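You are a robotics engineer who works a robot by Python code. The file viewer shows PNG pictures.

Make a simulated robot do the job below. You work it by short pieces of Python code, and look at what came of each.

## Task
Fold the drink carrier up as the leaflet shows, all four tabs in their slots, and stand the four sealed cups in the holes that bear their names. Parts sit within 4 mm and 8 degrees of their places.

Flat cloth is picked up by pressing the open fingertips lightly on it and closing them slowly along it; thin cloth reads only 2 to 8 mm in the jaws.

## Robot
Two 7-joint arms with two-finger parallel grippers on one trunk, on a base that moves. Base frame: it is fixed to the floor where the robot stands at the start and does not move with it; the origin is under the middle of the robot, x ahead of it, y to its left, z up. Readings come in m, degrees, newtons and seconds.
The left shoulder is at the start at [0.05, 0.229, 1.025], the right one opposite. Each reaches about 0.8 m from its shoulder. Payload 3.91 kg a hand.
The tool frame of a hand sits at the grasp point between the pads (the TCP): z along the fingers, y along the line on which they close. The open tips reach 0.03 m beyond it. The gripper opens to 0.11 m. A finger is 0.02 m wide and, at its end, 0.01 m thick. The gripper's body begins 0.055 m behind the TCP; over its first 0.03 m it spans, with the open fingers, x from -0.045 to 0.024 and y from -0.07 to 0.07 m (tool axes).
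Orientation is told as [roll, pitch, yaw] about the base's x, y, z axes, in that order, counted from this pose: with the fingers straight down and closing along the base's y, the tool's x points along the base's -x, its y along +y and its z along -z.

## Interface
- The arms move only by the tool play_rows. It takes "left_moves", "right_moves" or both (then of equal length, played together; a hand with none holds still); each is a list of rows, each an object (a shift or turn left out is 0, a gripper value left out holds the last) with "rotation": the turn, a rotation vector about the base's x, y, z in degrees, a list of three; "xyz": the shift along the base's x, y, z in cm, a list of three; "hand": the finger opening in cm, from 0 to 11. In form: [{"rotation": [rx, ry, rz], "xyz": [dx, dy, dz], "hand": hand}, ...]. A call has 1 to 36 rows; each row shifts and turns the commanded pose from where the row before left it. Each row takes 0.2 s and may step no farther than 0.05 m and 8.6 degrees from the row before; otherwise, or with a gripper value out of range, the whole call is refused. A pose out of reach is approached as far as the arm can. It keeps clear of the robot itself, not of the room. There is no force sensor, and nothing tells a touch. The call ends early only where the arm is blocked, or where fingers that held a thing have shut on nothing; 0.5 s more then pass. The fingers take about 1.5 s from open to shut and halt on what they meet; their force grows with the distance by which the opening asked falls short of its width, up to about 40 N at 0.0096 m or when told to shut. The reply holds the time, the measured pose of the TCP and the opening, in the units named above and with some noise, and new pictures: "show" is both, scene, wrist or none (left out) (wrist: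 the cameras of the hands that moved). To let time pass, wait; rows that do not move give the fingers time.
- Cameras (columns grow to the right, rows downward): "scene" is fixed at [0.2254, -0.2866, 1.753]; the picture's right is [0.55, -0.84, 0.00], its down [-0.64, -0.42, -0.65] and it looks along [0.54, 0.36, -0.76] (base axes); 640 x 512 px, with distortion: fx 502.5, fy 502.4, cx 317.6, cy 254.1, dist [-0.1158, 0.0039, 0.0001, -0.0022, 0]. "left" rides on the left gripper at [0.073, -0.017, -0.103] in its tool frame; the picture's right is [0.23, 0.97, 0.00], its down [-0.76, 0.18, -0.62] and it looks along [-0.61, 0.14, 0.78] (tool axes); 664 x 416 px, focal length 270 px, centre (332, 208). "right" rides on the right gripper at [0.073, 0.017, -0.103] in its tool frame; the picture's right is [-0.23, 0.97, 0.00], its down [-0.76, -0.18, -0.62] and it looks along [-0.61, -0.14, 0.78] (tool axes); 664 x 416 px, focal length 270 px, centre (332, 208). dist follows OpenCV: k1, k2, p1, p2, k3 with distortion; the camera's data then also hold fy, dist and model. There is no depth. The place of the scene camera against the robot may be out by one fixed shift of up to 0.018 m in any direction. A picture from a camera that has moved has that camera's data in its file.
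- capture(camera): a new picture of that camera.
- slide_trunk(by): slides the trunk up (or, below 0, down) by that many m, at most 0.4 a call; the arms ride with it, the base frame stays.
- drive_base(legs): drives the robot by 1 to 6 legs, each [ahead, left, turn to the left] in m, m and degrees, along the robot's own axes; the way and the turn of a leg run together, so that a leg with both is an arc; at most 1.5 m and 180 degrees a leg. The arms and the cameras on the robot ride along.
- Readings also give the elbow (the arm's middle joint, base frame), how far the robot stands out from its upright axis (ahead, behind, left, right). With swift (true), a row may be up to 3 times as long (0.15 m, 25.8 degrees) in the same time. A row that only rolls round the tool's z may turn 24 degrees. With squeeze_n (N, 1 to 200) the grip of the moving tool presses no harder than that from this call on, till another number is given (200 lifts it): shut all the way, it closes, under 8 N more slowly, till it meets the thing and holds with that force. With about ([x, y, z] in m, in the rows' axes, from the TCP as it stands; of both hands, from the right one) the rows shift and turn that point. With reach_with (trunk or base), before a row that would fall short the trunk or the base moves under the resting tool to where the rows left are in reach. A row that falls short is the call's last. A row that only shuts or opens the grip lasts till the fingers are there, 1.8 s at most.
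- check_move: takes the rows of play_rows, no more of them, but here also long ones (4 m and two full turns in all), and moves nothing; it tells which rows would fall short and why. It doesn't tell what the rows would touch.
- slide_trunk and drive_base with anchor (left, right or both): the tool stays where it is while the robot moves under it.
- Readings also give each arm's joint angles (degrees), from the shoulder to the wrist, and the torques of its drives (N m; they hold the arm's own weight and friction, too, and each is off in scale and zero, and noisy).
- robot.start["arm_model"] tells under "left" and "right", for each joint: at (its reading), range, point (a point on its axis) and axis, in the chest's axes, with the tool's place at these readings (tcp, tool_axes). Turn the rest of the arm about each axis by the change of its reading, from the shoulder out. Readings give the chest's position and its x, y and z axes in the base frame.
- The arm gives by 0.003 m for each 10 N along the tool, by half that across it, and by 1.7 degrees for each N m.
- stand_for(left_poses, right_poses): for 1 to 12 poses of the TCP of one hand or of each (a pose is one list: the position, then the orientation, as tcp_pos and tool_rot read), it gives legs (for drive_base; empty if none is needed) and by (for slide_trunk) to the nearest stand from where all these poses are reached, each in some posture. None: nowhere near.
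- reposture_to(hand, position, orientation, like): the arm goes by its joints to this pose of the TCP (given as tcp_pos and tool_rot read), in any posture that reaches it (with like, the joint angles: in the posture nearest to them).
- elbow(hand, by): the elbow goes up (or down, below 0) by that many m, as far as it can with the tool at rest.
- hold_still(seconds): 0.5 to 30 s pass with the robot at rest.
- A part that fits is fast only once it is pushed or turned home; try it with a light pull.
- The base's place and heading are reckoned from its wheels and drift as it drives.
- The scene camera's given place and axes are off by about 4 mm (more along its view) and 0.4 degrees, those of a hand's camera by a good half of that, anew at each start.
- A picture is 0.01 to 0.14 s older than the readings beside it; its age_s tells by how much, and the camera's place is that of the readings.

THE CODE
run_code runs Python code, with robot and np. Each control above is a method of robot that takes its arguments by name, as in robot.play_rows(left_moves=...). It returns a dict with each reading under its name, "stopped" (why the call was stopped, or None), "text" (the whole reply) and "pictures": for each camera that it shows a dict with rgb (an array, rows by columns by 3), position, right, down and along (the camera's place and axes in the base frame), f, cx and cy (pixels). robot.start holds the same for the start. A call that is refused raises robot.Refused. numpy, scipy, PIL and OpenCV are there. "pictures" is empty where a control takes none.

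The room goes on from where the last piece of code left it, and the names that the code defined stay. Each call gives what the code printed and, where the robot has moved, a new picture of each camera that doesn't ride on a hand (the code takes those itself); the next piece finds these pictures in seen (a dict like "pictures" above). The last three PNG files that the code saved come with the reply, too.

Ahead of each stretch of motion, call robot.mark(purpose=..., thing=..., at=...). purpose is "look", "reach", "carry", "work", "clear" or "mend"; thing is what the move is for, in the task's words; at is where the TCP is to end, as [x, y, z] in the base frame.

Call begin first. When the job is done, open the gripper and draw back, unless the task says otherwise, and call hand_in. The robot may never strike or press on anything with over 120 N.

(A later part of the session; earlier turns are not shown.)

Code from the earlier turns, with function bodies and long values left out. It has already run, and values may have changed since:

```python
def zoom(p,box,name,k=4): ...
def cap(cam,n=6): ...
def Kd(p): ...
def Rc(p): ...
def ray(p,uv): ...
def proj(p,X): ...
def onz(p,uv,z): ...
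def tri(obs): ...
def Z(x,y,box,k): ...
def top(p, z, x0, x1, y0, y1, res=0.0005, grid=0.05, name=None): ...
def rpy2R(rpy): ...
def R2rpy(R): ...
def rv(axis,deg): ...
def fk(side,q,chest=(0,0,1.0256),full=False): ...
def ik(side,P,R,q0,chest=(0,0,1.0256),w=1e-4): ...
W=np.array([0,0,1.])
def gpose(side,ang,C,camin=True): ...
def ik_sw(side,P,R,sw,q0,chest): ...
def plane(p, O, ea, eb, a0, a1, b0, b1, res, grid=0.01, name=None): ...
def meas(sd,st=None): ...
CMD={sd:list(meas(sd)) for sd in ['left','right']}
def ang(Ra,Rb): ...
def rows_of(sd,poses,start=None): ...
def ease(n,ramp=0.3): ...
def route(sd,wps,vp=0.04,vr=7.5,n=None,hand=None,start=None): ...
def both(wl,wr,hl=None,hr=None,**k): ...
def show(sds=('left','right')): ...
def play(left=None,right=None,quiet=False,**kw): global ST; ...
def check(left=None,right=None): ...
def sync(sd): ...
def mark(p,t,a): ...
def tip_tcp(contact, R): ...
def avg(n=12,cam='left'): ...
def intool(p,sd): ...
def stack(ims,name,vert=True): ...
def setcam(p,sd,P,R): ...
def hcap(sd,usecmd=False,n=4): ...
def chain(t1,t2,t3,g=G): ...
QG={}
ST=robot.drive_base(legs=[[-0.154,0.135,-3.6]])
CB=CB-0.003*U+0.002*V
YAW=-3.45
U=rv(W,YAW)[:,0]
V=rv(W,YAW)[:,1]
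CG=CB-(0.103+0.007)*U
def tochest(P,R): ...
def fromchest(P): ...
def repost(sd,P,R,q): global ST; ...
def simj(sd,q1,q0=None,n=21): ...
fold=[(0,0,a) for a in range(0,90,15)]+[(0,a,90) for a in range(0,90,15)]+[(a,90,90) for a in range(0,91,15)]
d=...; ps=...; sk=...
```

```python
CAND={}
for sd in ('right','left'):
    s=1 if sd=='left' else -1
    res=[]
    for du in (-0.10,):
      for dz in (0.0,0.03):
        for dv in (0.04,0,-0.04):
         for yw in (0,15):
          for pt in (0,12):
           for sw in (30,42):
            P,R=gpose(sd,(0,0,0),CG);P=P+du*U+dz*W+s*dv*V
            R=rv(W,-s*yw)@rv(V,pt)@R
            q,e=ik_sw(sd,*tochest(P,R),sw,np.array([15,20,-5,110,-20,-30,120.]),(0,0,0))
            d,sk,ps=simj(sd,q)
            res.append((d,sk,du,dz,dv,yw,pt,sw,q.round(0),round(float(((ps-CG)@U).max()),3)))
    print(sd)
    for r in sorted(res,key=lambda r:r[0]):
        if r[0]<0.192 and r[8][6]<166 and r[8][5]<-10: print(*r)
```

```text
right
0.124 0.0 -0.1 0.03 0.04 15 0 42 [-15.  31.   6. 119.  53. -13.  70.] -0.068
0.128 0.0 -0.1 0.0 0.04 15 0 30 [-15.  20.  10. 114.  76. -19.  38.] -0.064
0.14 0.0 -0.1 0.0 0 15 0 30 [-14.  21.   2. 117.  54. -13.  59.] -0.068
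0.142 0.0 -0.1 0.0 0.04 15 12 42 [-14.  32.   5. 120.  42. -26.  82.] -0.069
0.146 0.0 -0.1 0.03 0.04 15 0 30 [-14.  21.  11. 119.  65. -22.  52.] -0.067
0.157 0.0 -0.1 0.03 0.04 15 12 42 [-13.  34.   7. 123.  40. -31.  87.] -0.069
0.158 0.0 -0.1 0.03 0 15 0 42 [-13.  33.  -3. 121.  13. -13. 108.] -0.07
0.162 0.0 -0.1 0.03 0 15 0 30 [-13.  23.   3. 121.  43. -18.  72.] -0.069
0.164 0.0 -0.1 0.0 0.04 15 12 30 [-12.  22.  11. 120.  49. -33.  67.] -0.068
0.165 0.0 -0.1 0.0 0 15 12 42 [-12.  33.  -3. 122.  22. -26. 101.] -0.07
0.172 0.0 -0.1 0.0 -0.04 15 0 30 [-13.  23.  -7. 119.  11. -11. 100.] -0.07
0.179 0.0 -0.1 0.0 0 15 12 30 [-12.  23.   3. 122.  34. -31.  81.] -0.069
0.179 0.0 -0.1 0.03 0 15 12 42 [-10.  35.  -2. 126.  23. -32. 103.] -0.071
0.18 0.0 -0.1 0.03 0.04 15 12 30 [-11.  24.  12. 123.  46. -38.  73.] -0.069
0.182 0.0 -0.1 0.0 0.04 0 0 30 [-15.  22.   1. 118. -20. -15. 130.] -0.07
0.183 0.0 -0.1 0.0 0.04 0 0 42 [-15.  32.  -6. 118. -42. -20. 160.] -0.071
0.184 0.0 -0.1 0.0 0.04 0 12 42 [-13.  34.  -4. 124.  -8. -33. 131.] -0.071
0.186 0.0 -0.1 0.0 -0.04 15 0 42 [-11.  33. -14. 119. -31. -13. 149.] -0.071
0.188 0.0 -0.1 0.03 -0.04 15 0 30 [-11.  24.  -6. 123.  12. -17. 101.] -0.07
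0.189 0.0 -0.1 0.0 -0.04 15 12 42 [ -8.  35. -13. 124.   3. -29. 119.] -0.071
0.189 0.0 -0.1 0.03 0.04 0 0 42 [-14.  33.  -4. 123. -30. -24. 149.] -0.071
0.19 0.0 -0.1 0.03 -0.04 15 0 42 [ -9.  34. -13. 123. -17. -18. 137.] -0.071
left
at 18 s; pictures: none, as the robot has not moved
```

```python
def cand(sd,du,dz,dv,yw,pt,sw,ph=0):
    s=1 if sd=='left' else -1
    P,R=gpose(sd,(0,0,0),CG);P=P+du*U+dz*W+s*dv*V
    R=rv(W,-s*yw)@rv(V,pt)@rv(U,s*ph)@R
    q,e=ik_sw(sd,*tochest(P,R),sw,np.array([15,20,-5,110,-20,-30,120.-ph]),(0,0,0))
    return P,R,q
R7=hcap('right',True)
P,R,q=cand('right',-0.10,0.03,0,13,0,32);print(q.round(0),simj('right',q)[:2])
repost('right',P,R,q)
sd='left';res=[]
for du in (-0.10,):
  for dz in (0.0,0.04):
    for dv in (0.04,0,-0.06):
      for yw in (0,-15):
        for pt in (0,-12):
          for sw in (42,55,68):
            P,R,q=cand(sd,du,dz,dv,yw,pt,sw,60);d,sk,ps=simj(sd,q)
            res.append((d,sk,du,dz,dv,yw,pt,sw,q.round(0),round(float(((ps-CG)@U).max()),3)))
for r in sorted(res,key=lambda r:r[0]):
    if r[0]<0.19: print(*r)
check(right=[gpose('right',a,CG) for a in fold])
```

```text
[-13.  24.   1. 122.  27. -16.  88.] (np.float64(0.168), np.float64(0.0))
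t 20.0 stopped None base [-0.1494, 0.1422, -3.5] chest [-0.1508, 0.1406, 1.0241]
right [ 0.3091 -0.1476  0.8113] [90.2, 0.2, -80.3] open 0.1102 | err mm [-0.4  0.2 -0.2] deg [ 0.23 -0.16  0.15]
   q [4.1, 63.7, -37.6, 122.1, 124.0, 34.2, 19.0] tq [6.49, 6.64, 4.66, 3.51, -0.4, 0.3, -0.03] elbow [-0.1061, -0.3636, 0.8767]
0.141 0.0 -0.1 0.04 0.04 0 -12 68 [-17.  51.  -7. 113. -85. -29. 158.] -0.057
0.146 0.0 -0.1 0.0 0.04 0 -12 68 [-15.  48. -11. 107. -97. -31. 168.] -0.042
0.149 0.0 -0.1 0.0 0.04 0 0 68 [-18.  50.  -6. 114. -61. -23. 136.] -0.064
0.151 0.0 -0.1 0.04 0.04 0 0 68 [-19.  53.  -1. 120. -44. -24. 123.] -0.074
0.153 0.0 -0.1 0.04 0 0 -12 68 [-12.  52. -17. 116. -77. -36. 149.] -0.069
0.154 0.0 -0.1 0.04 0.04 -15 -12 68 [ -8.  52. -21. 116. -67. -51. 138.] -0.054
0.156 0.0 -0.1 0.0 0.04 -15 -12 68 [ -7.  50. -25. 109. -75. -52. 145.] -0.041
0.157 0.0 -0.1 0.0 0.04 0 -12 55 [ -17.   38.   -2.  107. -109.  -21.  174.] -0.034
0.157 0.0 -0.1 0.0 0 0 -12 68 [-10.  49. -21. 110. -88. -37. 158.] -0.055
0.157 0.0 -0.1 0.04 0.04 0 -12 55 [-18.  40.   1. 113. -91. -18. 157.] -0.054
0.159 0.0 -0.1 0.0 0.04 -15 0 68 [ -9.  52. -21. 117. -53. -49. 128.] -0.053
0.159 0.0 -0.1 0.0 0 0 0 68 [-13.  52. -16. 117. -58. -32. 132.] -0.072
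0.16 0.0 -0.1 0.04 0.04 -15 0 68 [ -9.  55. -16. 122. -44. -50. 121.] -0.062
0.16 0.0 -0.1 0.04 0 0 0 68 [-13.  55. -12. 123. -45. -33. 122.] -0.079
0.163 0.0 -0.1 0.04 0 -15 -12 68 [  1.  53. -34. 118. -65. -60. 135.] -0.061
0.165 0.0 -0.1 0.0 0 -15 -12 68 [  1.  50. -37. 111. -72. -60. 141.] -0.049
0.166 0.0 -0.1 0.0 0.04 0 -12 42 [ -17.   28.    5.  107. -137.  -12.  195.] -0.018
0.167 0.0 -0.1 0.0 0 -15 0 68 [ -0.  53. -34. 118. -52. -58. 127.] -0.059
0.168 0.0 -0.1 0.04 0 -15 0 68 [  1.  56. -31. 124. -45. -60. 121.] -0.067
0.169 0.0 -0.1 0.04 -0.06 0 -12 68 [  2.  53. -38. 119. -71. -49. 140.] -0.079
0.17 0.0 -0.1 0.0 0 0 -12 55 [-14.  39. -11. 110. -96. -27. 158.] -0.052
0.171 0.0 -0.1 0.0 -0.06 0 -12 68 [  2.  51. -41. 112. -79. -49. 147.] -0.068
0.171 0.0 -0.1 0.04 0.04 0 -12 42 [ -17.   29.    8.  113. -104.   -7.  164.] -0.047
0.171 0.0 -0.1 0.04 0 0 -12 55 [-15.  41.  -8. 116. -80. -25. 144.] -0.068
0.172 0.0 -0.1 0.0 0.04 0 0 55 [-19.  40.   2. 114. -48. -14. 116.] -0.063
0.172 0.0 -0.1 0.0 0.04 -15 -12 55 [-12.  40. -14. 109. -81. -41. 142.] -0.04
0.173 0.0 -0.1 0.04 0.04 -15 -12 55 [-12.  42. -11. 116. -70. -41. 133.] -0.054
0.174 0.0 -0.1 0.0 -0.06 0 0 68 [  1.  53. -37. 120. -55. -46. 129.] -0.078
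0.174 0.0 -0.1 0.04 -0.06 0 0 68 [  2.  56. -34. 126. -46. -47. 122.] -0.085
0.179 0.0 -0.1 0.0 0.04 -15 0 55 [-13.  42. -10. 117. -52. -40. 119.] -0.053
0.18 0.0 -0.1 0.04 -0.06 -15 -12 68 [ 17.  51. -56. 119. -63. -73. 130.] -0.067
0.181 0.0 -0.1 0.0 0 0 0 55 [-16.  41.  -7. 117. -51. -22. 118.] -0.07
0.181 0.0 -0.1 0.0 0 -15 -12 55 [ -7.  41. -24. 111. -77. -50. 137.] -0.049
0.181 0.0 -0.1 0.0 -0.06 -15 -12 68 [ 16.  49. -58. 112. -68. -73. 136.] -0.056
0.181 0.0 -0.1 0.04 0.04 0 0 55 [-19.  42.   5. 120. -26. -17.  96.] -0.072
0.182 0.0 -0.1 0.04 0 -15 -12 55 [ -7.  43. -21. 118. -69. -50. 129.] -0.062
0.183 0.0 -0.1 0.0 0 0 -12 42 [ -16.   29.   -2.  110. -109.  -16.  165.] -0.046
0.183 0.0 -0.1 0.0 -0.06 -15 0 68 [ 17.  51. -56. 119. -51. -72. 127.] -0.063
0.184 0.0 -0.1 0.04 0.04 -15 0 55 [-13.  44.  -7. 122. -42. -42. 110.] -0.062
0.185 0.0 -0.1 0.04 -0.06 -15 0 68 [ 19.  53. -54. 125. -45. -74. 121.] -0.07
0.186 0.0 -0.1 0.0 0 -15 0 55 [ -8.  43. -21. 118. -53. -49. 119.] -0.059
0.186 0.0 -0.1 0.0 -0.06 0 -12 55 [ -7.  42. -27. 112. -84. -39. 145.] -0.068
0.187 0.0 -0.1 0.04 0 0 0 55 [-16.  43.  -4. 123. -35. -26. 104.] -0.078
0.187 0.0 -0.1 0.04 -0.06 0 -12 55 [ -6.  44. -24. 119. -73. -38. 134.] -0.08
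right hand would fall short: row 14, 15, 16, 17, 18, 19 (row 14: joint 5, 7 at its end (1 is at the shoulder); short by 0.007 m and 3.0 degrees; another posture of the arm reaches the last pose; with reach_with the robot looks for a place from which the rows are in reach)
at 20 s; pictures: scene
```

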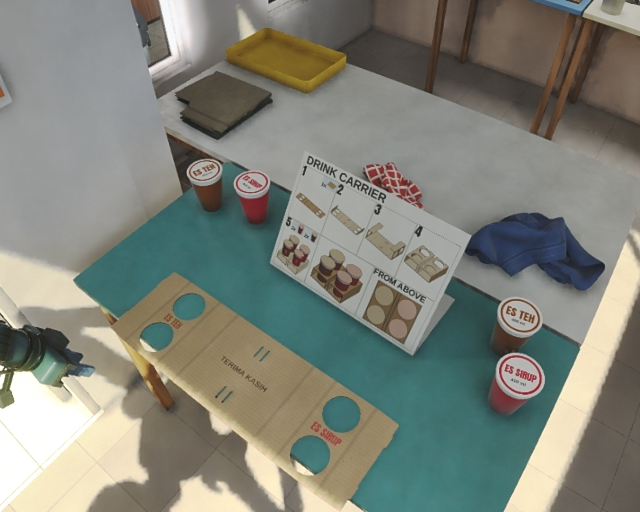

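```python
for sw in (60,75,90):
    P,R,q=cand('left',-0.10,0.04,0,0,0,sw,65);print(q.round(0),simj('left',q)[:2])
P,R,q=cand('left',-0.10,0.04,0,0,0,70,65)
mark('reach','drink carrier',gpose('left',(0,0,0),CG)[0])
repost('left',P,R,q)
check(left=[gpose('left',a,CG) for a in fold])
```

```text
[-15.  48.  -7. 123. -40. -28. 107.] (np.float64(0.176), np.float64(0.0))
[-10.  60. -18. 123. -48. -38. 125.] (np.float64(0.148), np.float64(0.0))
[  5.  72. -40. 123. -51. -48. 137.] (np.float64(0.128), np.float64(0.0))
t 25.4 stopped None base [-0.1494, 0.1422, -3.5] chest [-0.1508, 0.1406, 1.024]
left [0.343  0.4402 0.821 ] [-90.0, -65.0, 86.8] open 0.0299 | err mm [-1.9  1.1 -0.5] deg [-0.    0.    0.25]
   q [-11.3, 59.0, -16.3, 122.8, -47.5, -36.4, 123.0] tq [5.12, 10.77, 7.11, 5.31, -0.72, -0.23, 0.0] elbow [-0.0842, 0.6272, 0.8608]
every row is in reach
at 25 s; pictures: scene
```

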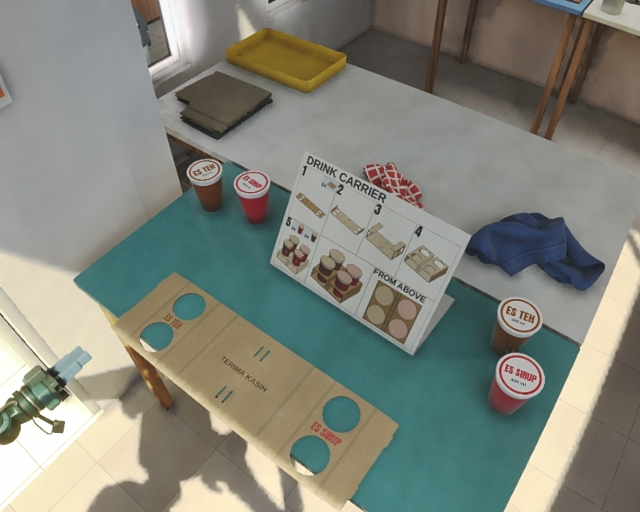

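```python
P,R,q=cand('right',-0.10,0.03,0,10,0,76,60);print(q.round(0))
d,sk,ps=simj('right',q);print(d,sk,((ps-CG)@U).max())
mark('reach','drink carrier',gpose('right',(0,0,0),CG)[0])
if ((ps-CG)@U).max()<-0.06:
    repost('right',P,R,q)
    check(right=[gpose('right',a,CG) for a in fold])
L8=hcap('left',True);R8=hcap('right',True)
zoom(L8,(0,0,664,416),'a.png',2);zoom(R8,(0,0,664,416),'b.png',2)
```

```text
[  2.  61. -35. 123. -52. -36. 133.]
0.115 0.06 -0.09999999999999415
t 29.9 stopped None base [-0.1494, 0.1422, -3.5] chest [-0.1513, 0.1407, 1.0231]
right [ 0.309  -0.1476  0.8115] [89.5, -60.0, -82.9] open 0.1102 | err mm [-0.5  0.2  0. ] deg [-0.03  0.25  0.12]
   q [-0.4, 59.0, -31.4, 123.2, -50.6, -34.5, 129.4] tq [4.93, 6.72, 5.16, 3.82, -0.58, -0.19, -0.1] elbow [-0.114, -0.3556, 0.8546]
every row is in reach
at 30 s; pictures: scene, a.png, b.png
```

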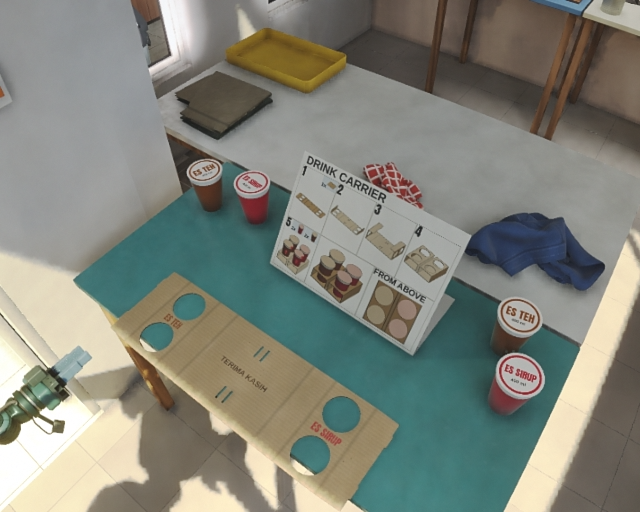

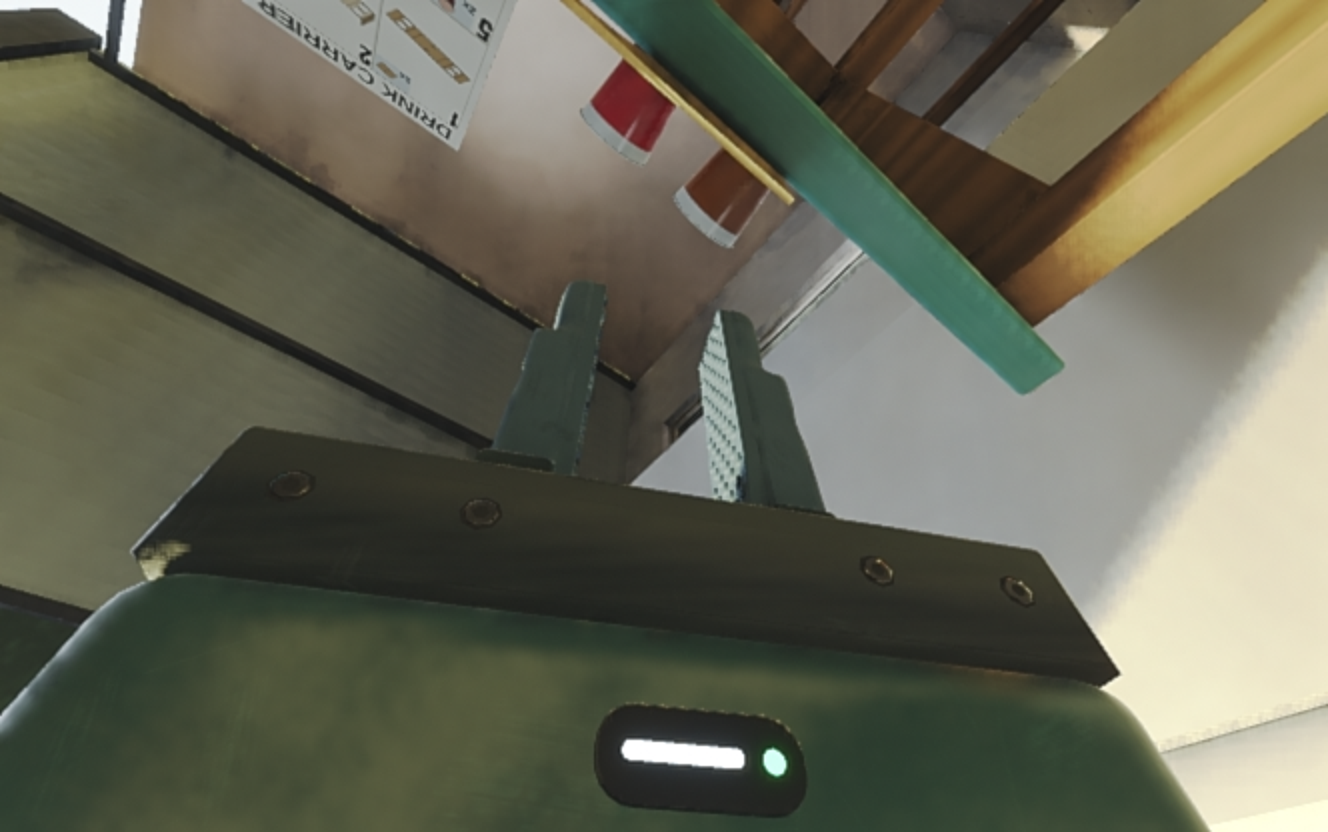

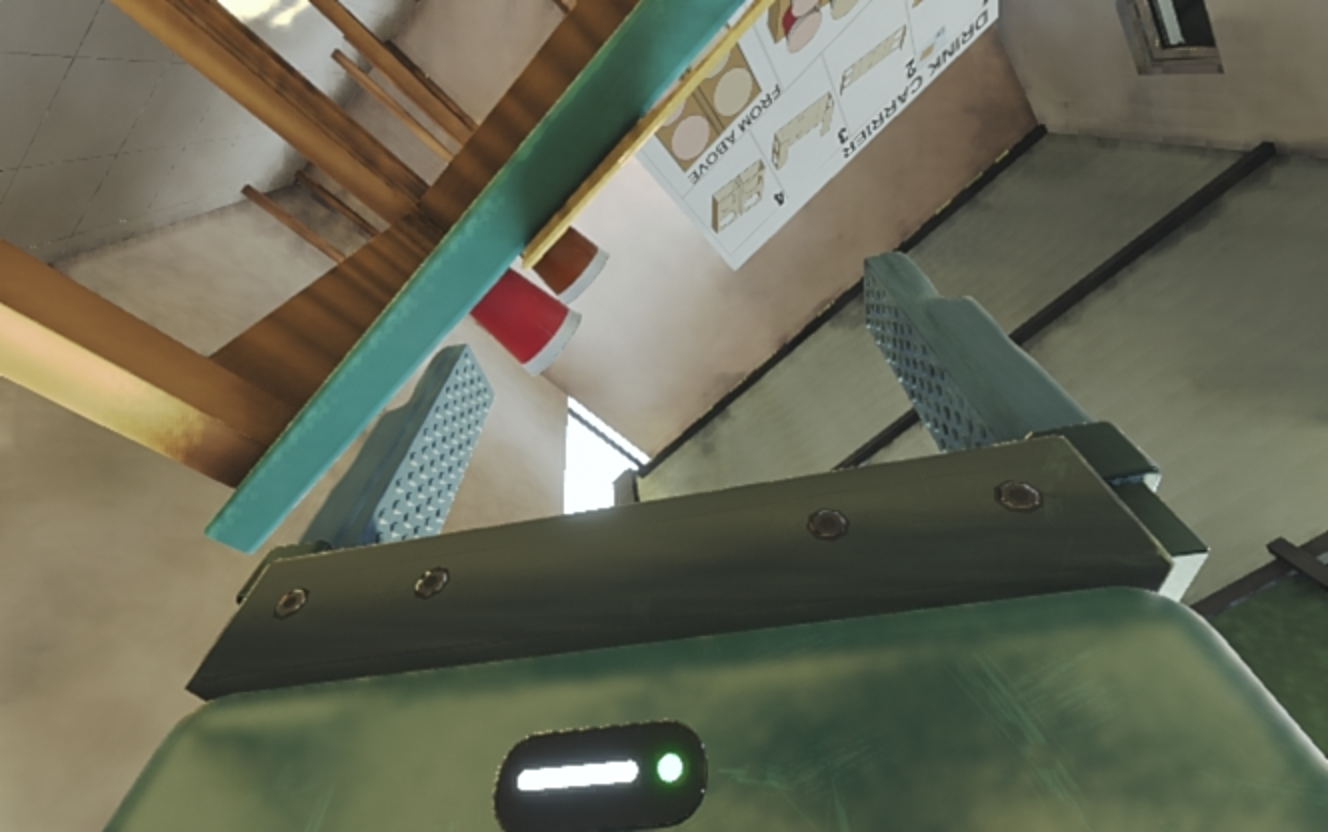

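```python
pre={sd:(gpose(sd,(0,0,0),CG)[0]-0.035*U,gpose(sd,(0,0,0),CG)[1]) for sd in ('left','right')}
play(**both([pre['left']],[pre['right']],2.2,2.2))
L9=hcap('left',True);R9=hcap('right',True)
def front(p,u,a0,a1,z0,z1,res=0.00012,grid=0.01): return plane(p,CB+u*U,-V,W,a0,a1,z0,z1,res,grid)
stack([front(L9,-0.102,-0.37,-0.2,-0.035,0.03),front(R9,-0.102,0.2,0.37,-0.035,0.03)],'a.png')
stack([front(L8,-0.102,-0.37,-0.2,-0.035,0.03),front(R8,-0.102,0.2,0.37,-0.035,0.03)],'b.png')
plane(R7,CB+0.0015*W,-V,U,0.15,0.37,-0.13,0.12,0.00025,0.02,'c.png')
```

```text
t 32.9 stopped None base [-0.1494, 0.1422, -3.5] chest [-0.1513, 0.1407, 1.0235]
left [0.4095 0.4356 0.7818] [-90.0, -0.2, 86.7] open 0.0217 | err mm [-0.3  0.4  0.3] deg [ 0.2  -0.01  0.15]
   q [-2.7, 30.7, -5.7, 105.8, -27.9, -15.1, 147.4] tq [5.94, 8.4, 5.23, 6.53, -0.46, 0.3, 0.05] elbow [-0.0721, 0.5204, 0.7562]
right [ 0.373  -0.1531  0.7812] [89.9, -0.3, -93.6] open 0.0218 | err mm [-1.4 -1.4 -0.3] deg [-0.29  0.12 -0.15]
   q [-0.4, 24.0, -12.9, 108.8, -36.1, -22.6, 147.7] tq [6.98, 3.41, 3.11, 5.65, -0.3, 0.49, -0.05] elbow [-0.1056, -0.2174, 0.741]
at 33 s; pictures: scene, a.png, b.png, c.png
```

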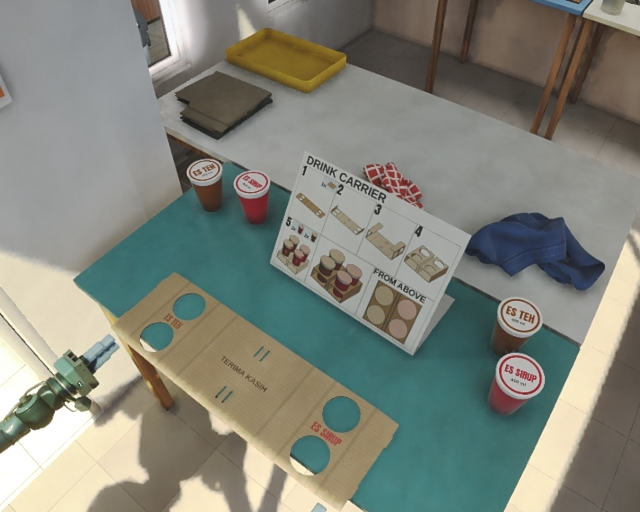

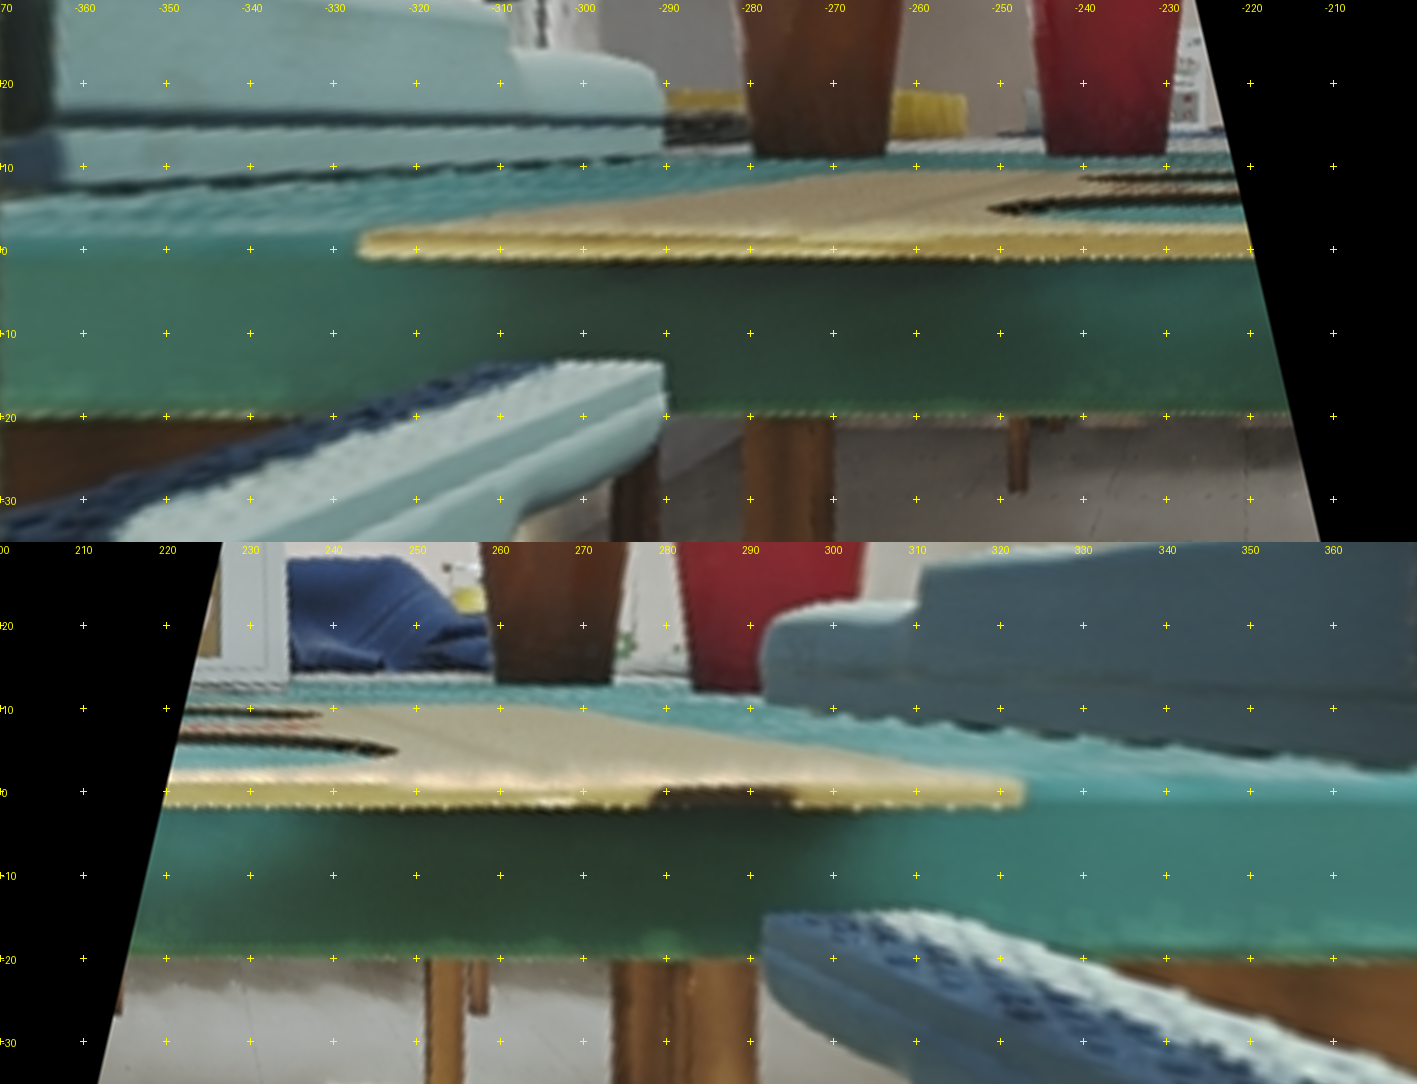

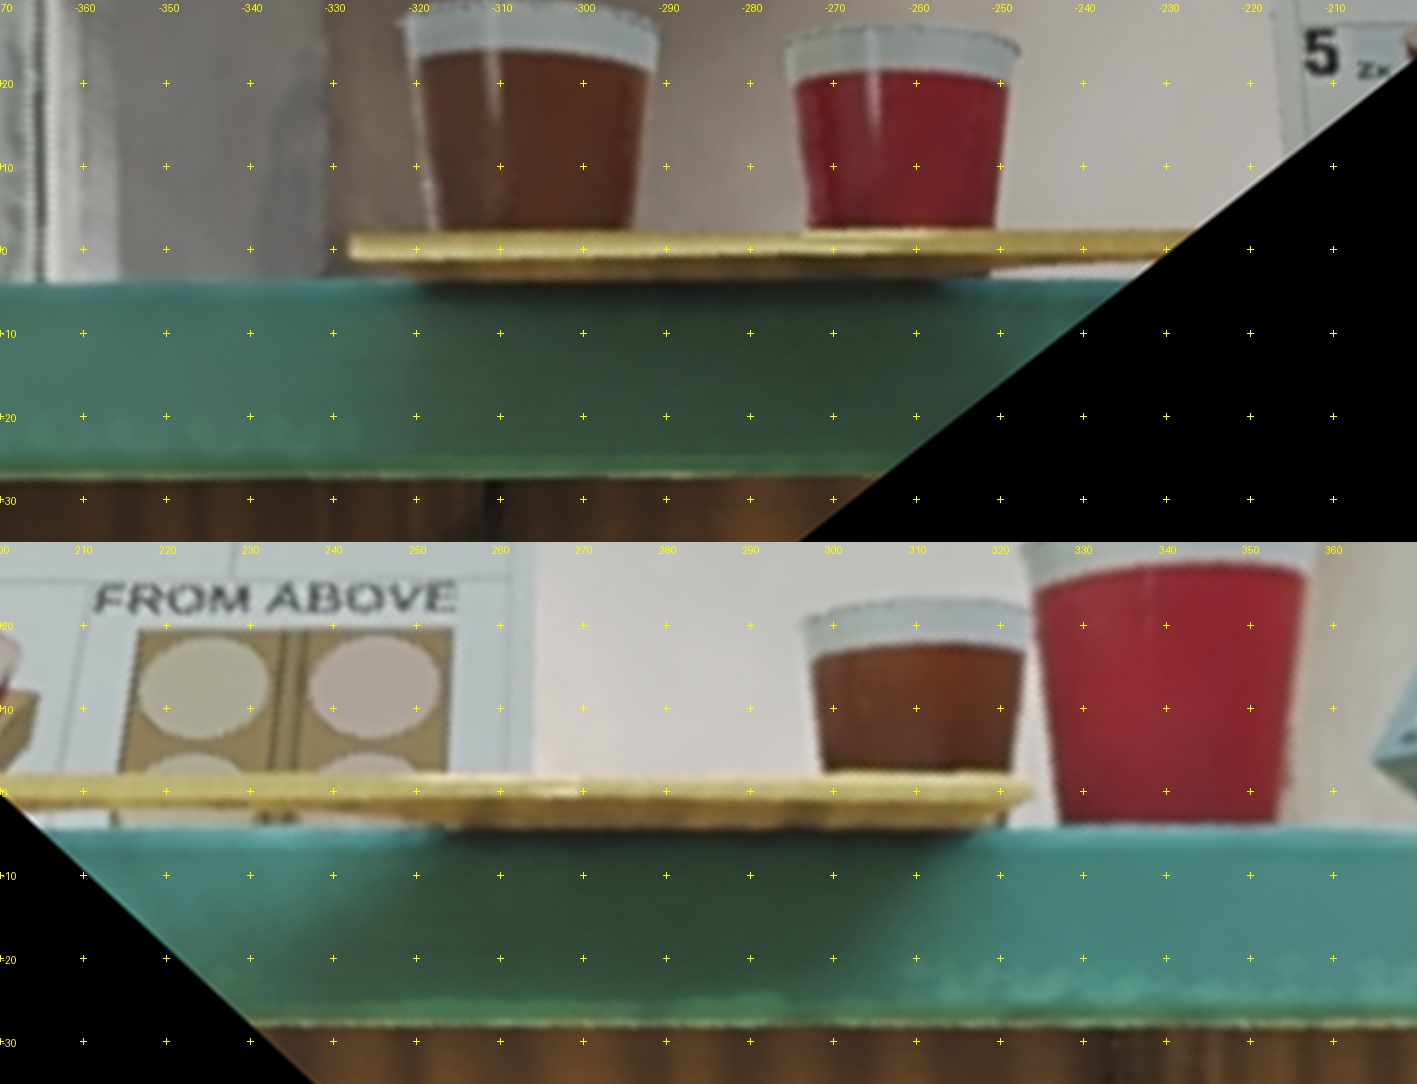

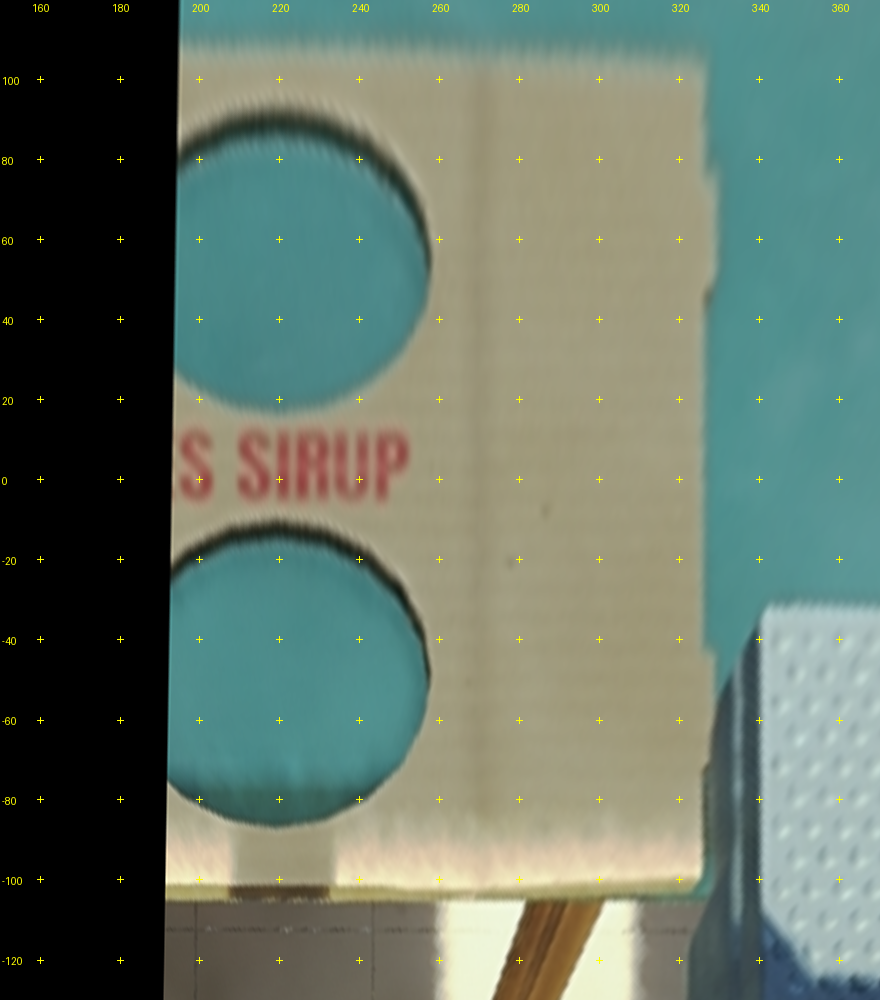

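```python
gl=(CMD['left'][0]+0.038*U+0.0025*V+0.0005*W,CMD['left'][1]);gr=(CMD['right'][0]+0.038*U+0.0003*W,CMD['right'][1])
play(**both([gl],[gr],vp=0.012))
L10=hcap('left',True);R10=hcap('right',True)
stack([front(L10,-0.102,-0.37,-0.2,-0.035,0.03),front(R10,-0.102,0.2,0.37,-0.035,0.03)],'a.png')
S3=cap('scene')
plane(S3,CB+0.0015*W+np.array([0.014,-0.013,0]),-V,U,-0.37,0.37,-0.17,0.13,0.0004,0.05,'b.png')
```

```text
t 34.4 stopped None base [-0.1494, 0.1422, -3.5] chest [-0.1513, 0.1407, 1.0235]
left [0.4458 0.4362 0.7819] [-90.0, -0.2, 86.7] open 0.0217 | err mm [-2.   0.8 -0.1] deg [ 0.2  -0.01  0.15]
   q [5.2, 30.3, -8.8, 98.2, -26.0, -14.0, 146.0] tq [7.22, 8.45, 5.5, 6.77, -0.27, 0.36, 0.04] elbow [-0.0344, 0.5153, 0.757]
right [ 0.4108 -0.154   0.7822] [89.9, -0.4, -93.5] open 0.0218 | err mm [-1.5  0.   0.4] deg [-0.39  0.12 -0.05]
   q [6.8, 22.5, -14.5, 101.3, -34.3, -21.2, 146.2] tq [7.42, 3.73, 2.88, 5.81, -0.23, 0.38, 0.0] elbow [-0.0675, -0.2095, 0.7408]
at 34 s; pictures: scene, a.png, b.png
```

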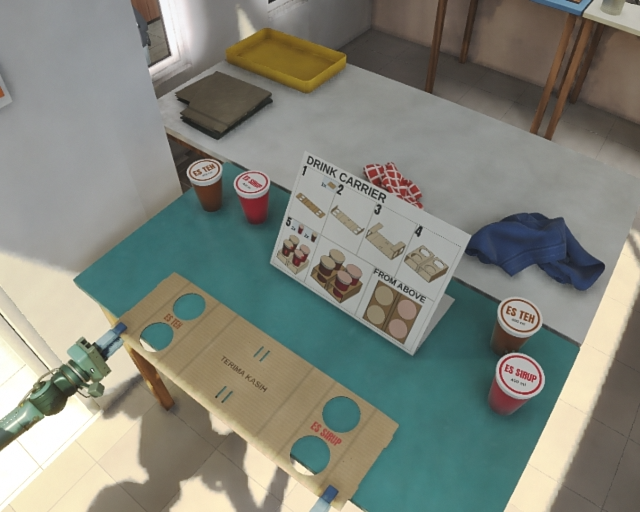

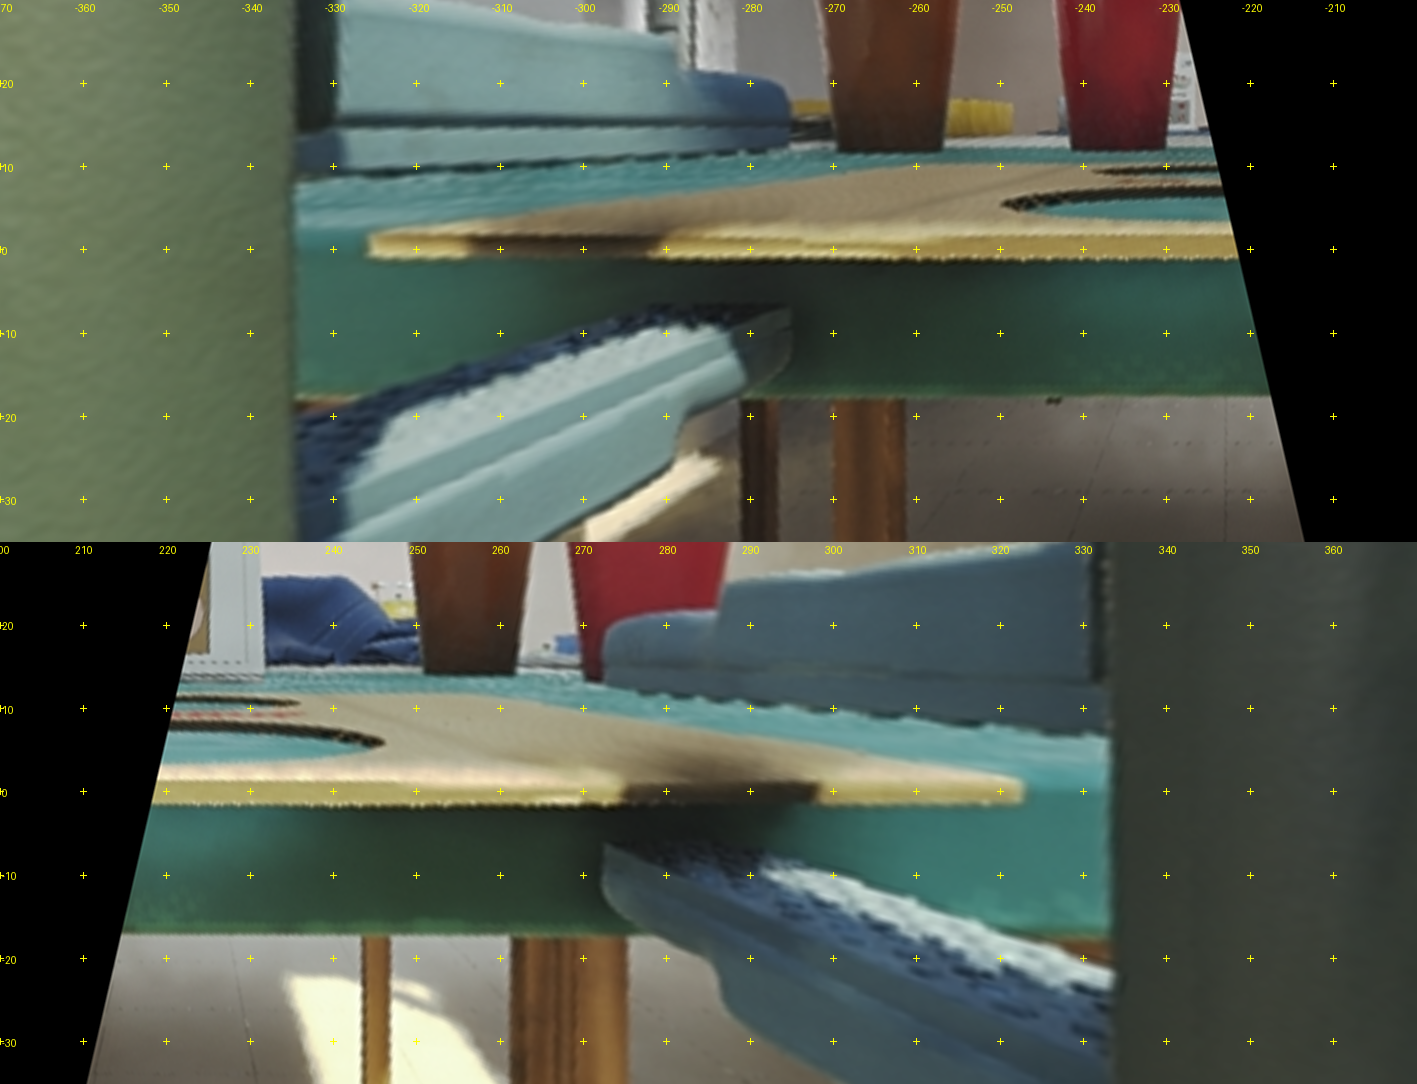

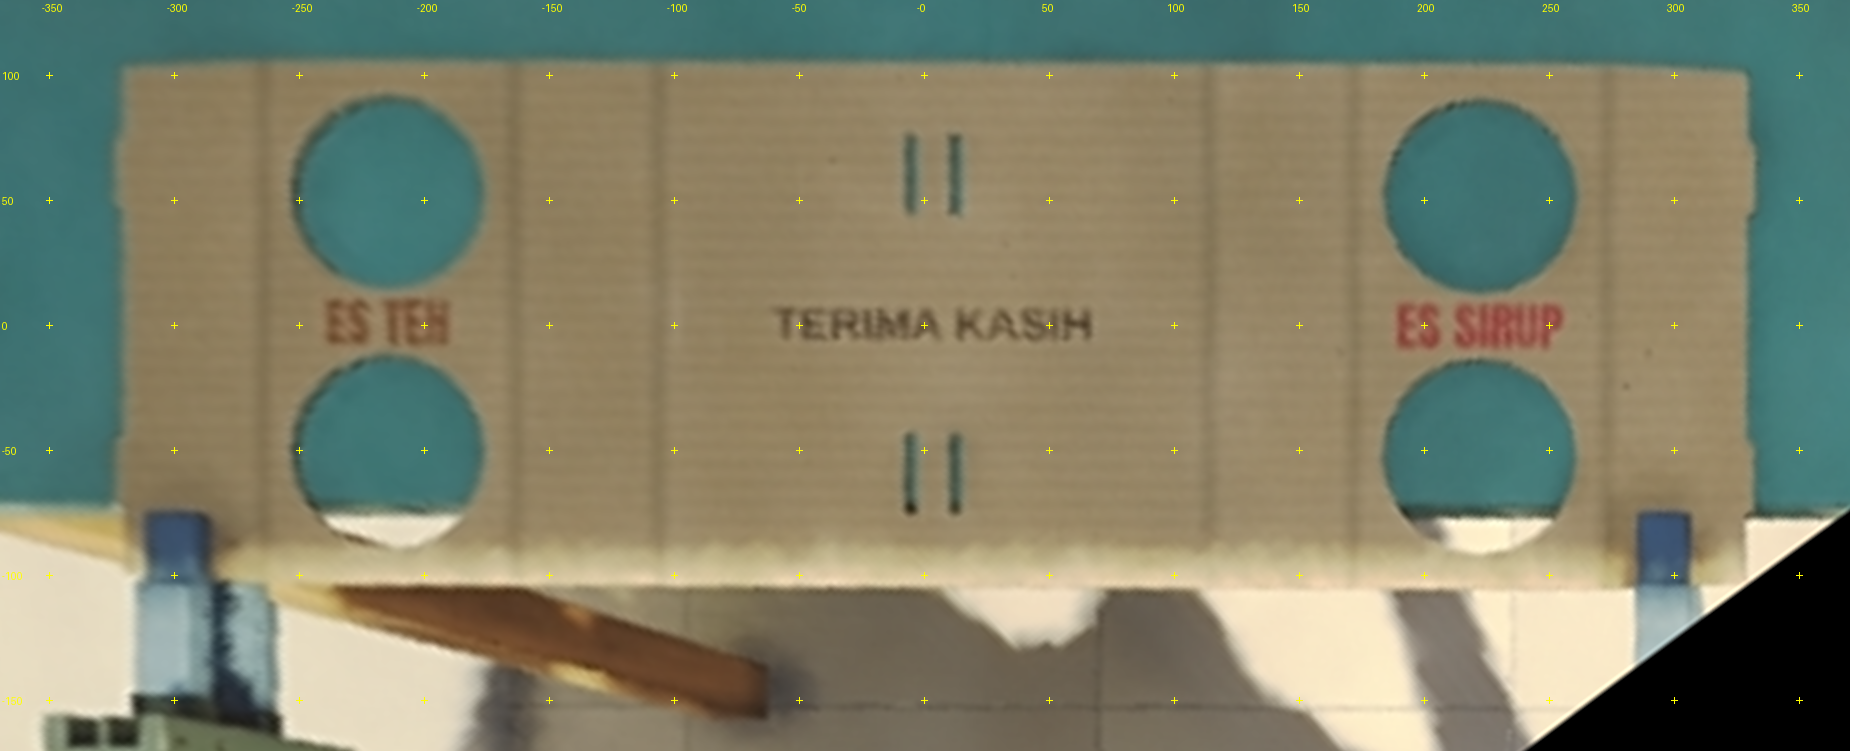

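```python
def grip(left=None,right=None,**kw):
    return play(**{sd:[(CMD[sd][0],CMD[sd][1],h)] for sd,h in (('left',left),('right',right)) if h is not None},**kw)
grip(0,0)
L11=hcap('left',True);R11=hcap('right',True)
stack([front(L11,-0.102,-0.37,-0.2,-0.035,0.03),front(R11,-0.102,0.2,0.37,-0.035,0.03)],'a.png')
S4=cap('scene',10)
O=CB+0.0015*W+np.array([0.014,-0.013,0])-0.004*V
stack([plane(S4,O,-V,U,-0.36,-0.24,-0.14,-0.02,0.00016,0.01),plane(S4,O,-V,U,0.24,0.36,-0.14,-0.02,0.00016,0.01)],'b.png',False)
def uvz(P): d=np.array(P)-CB;return (np.array([d@U,d@V,d[2]])*1000).round(1)
print(uvz(CMD['left'][0]),uvz(CMD['right'][0]),uvz(L11['tcp']),uvz(R11['tcp']))
```

```text
t 35.1 stopped None base [-0.1494, 0.1422, -3.5] chest [-0.1513, 0.1407, 1.0235]
left [0.4458 0.4362 0.782 ] [-90.0, -0.2, 86.7] open 0.0015 | err mm [-2.   0.8  0. ] deg [ 0.2  -0.01  0.15]
   q [5.2, 30.3, -8.8, 98.2, -26.0, -14.0, 146.0] tq [7.23, 8.37, 5.38, 6.62, -0.29, 0.34, 0.03] elbow [-0.0344, 0.5153, 0.757]
right [ 0.4108 -0.1541  0.7823] [89.9, -0.4, -93.5] open 0.0021 | err mm [-1.5 -0.1  0.5] deg [-0.39  0.12 -0.05]
   q [6.8, 22.5, -14.5, 101.3, -34.3, -21.2, 146.2] tq [8.3, 2.55, 3.02, 5.64, -0.37, 0.53, 0.01] elbow [-0.0675, -0.2095, 0.7408]
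[-107.   296.5    0.5] [-107.  -294.     0.3] [-108.   296.7    0.1] [-107.5 -294.2    0.2]
at 35 s; pictures: scene, a.png, b.png
```

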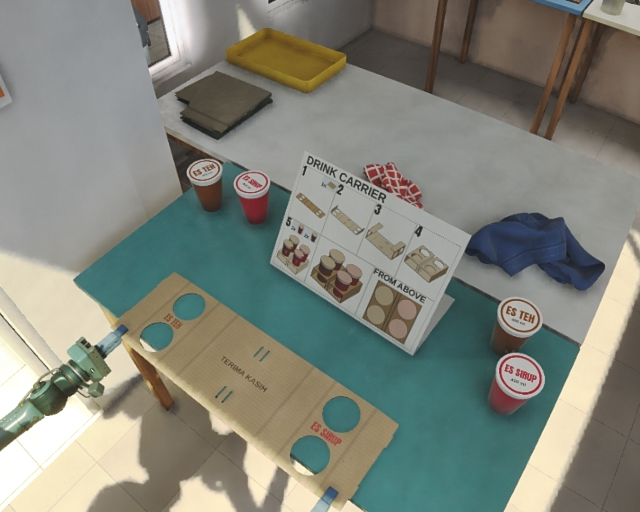

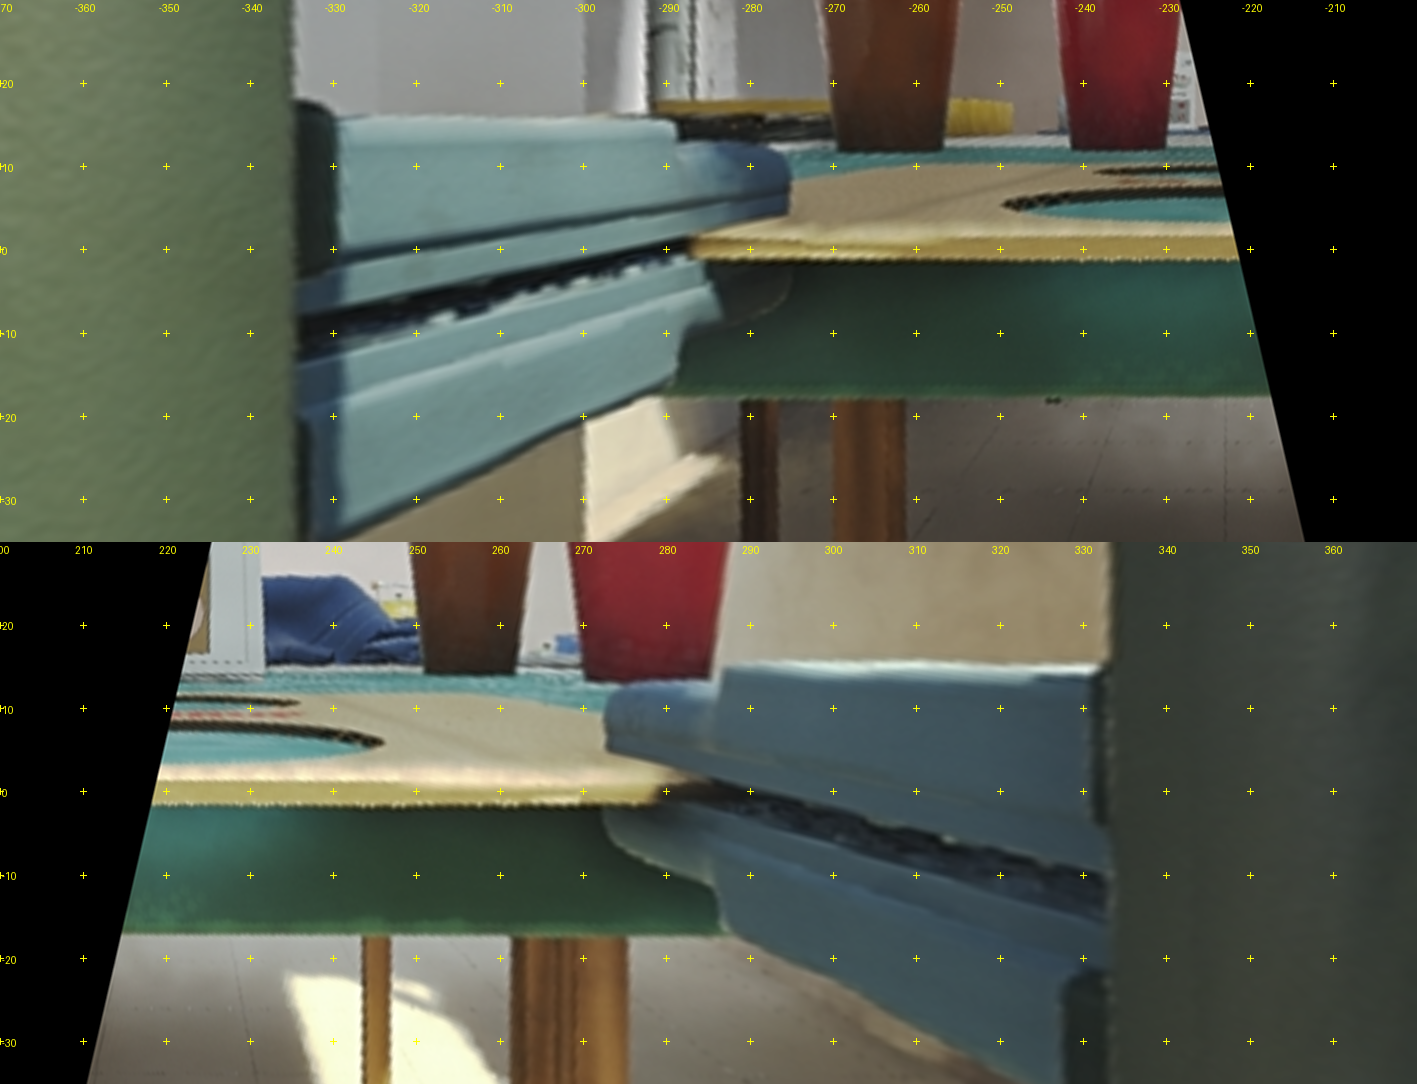

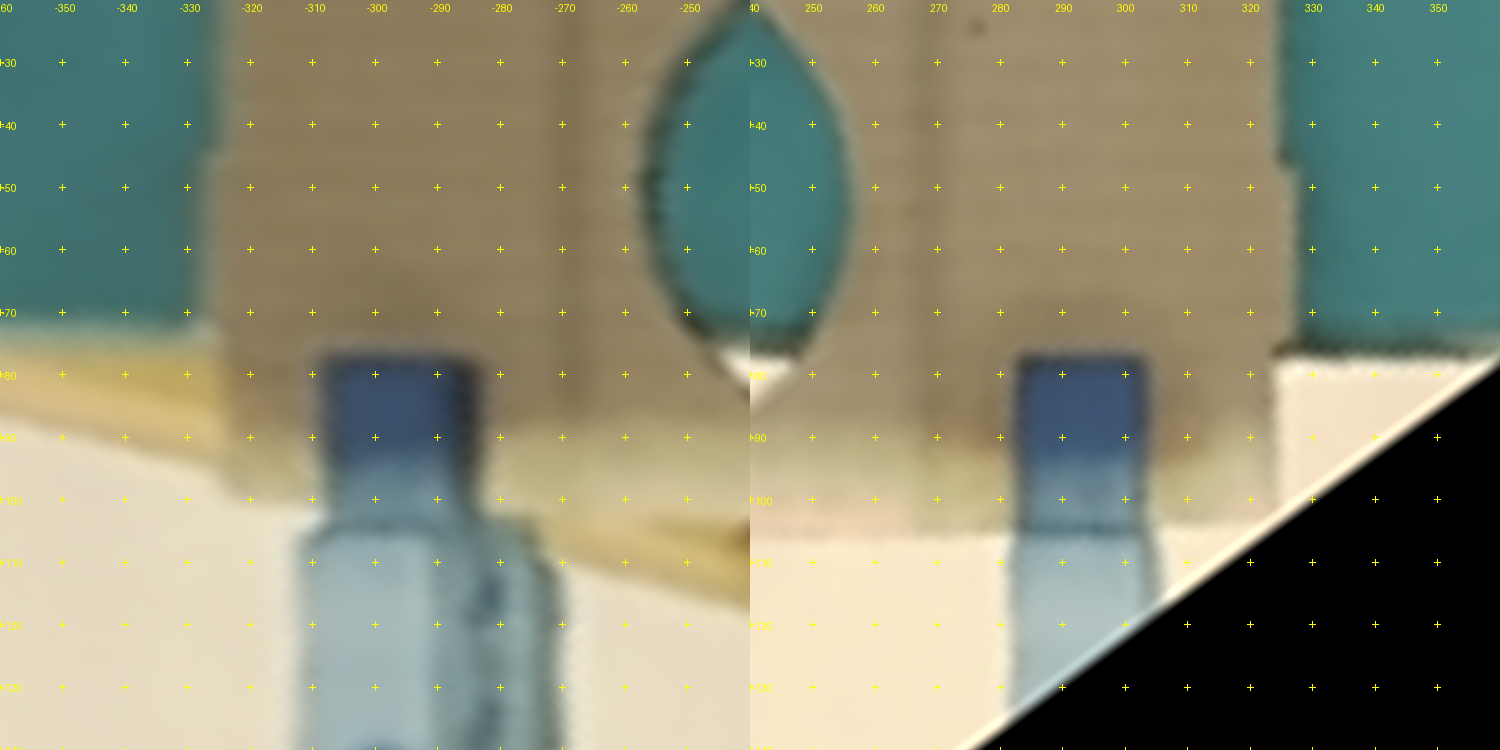

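```python
CB=CB+0.00125*V+0.0004*W
YAW=-3.65;U=rv(W,YAW)[:,0];V=rv(W,YAW)[:,1]
B0,LW,LT,LF=0.1105,0.0583,0.1014,0.0563
G0={sd:(CMD[sd][0].copy(),CMD[sd][1].copy()) for sd in CMD}
def fpose(sd,a,off=(0,0,0)):
    s=1 if sd=='left' else -1
    P,R=G0[sd]
    for t,d in zip(a[::-1],(B0+LW+LT,B0+LW,B0)):
        h=CB+s*d*V;Q=rv(U,s*t);P=h+Q@(P-h);R=Q@R
    return P+off[0]*U+off[1]*V+off[2]*W,R
def fpath(sd,a0,a1,n,o0=(0,0,0),o1=(0,0,0),ramp=0.25):
    a0,a1,o0,o1=map(lambda x:np.array(x,float),(a0,a1,o0,o1))
    return [fpose(sd,a0+(a1-a0)*e,o0+(o1-o0)*e) for e in ease(n,ramp)]
mark('work','drink carrier',fpose('left',(0,0,90))[0])
play(left=fpath('left',(0,0,0),(0,0,90),16),right=fpath('right',(0,0,0),(0,0,90),16))
def look(u=-0.103,la=(-0.37,-0.15),ra=(0.15,0.37),z=(-0.03,0.08),res=0.00016):
    global Lc,Rc_,Sc
    Lc=hcap('left');Rc_=hcap('right');Sc=cap('scene',8)
    stack([front(Lc,u,*la,*z,res),front(Rc_,u,*ra,*z,res)],'a.png')
    zoom(Sc,(90,240,420,512),'b.png',4)
look()
```

```text
t 38.7 stopped None base [-0.1494, 0.1422, -3.5] chest [-0.1515, 0.1407, 1.0234]
left [0.4444 0.4121 0.8067] [-176.0, -89.8, 172.5] open 0.0019 | err mm [-1.9  1.4  0.1] deg [-0.01  0.    0.15]
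   q [19.1, 50.8, -38.2, 103.1, -43.9, -33.9, 96.0] tq [7.14, 8.24, 5.89, 5.48, -0.71, 0.26, -0.14] elbow [0.0047, 0.5925, 0.8361]
right [ 0.4127 -0.1311  0.8091] [44.3, -89.8, -48.1] open 0.0021 | err mm [-1.2 -2.4  1.8] deg [ 0.14 -0.07 -0.15]
   q [24.2, 42.6, -45.4, 105.4, -41.2, -43.7, 87.3] tq [8.46, 3.4, 4.01, 4.38, -0.48, 0.46, -0.25] elbow [-0.0162, -0.2989, 0.8106]
at 39 s; pictures: scene, a.png, b.png
```

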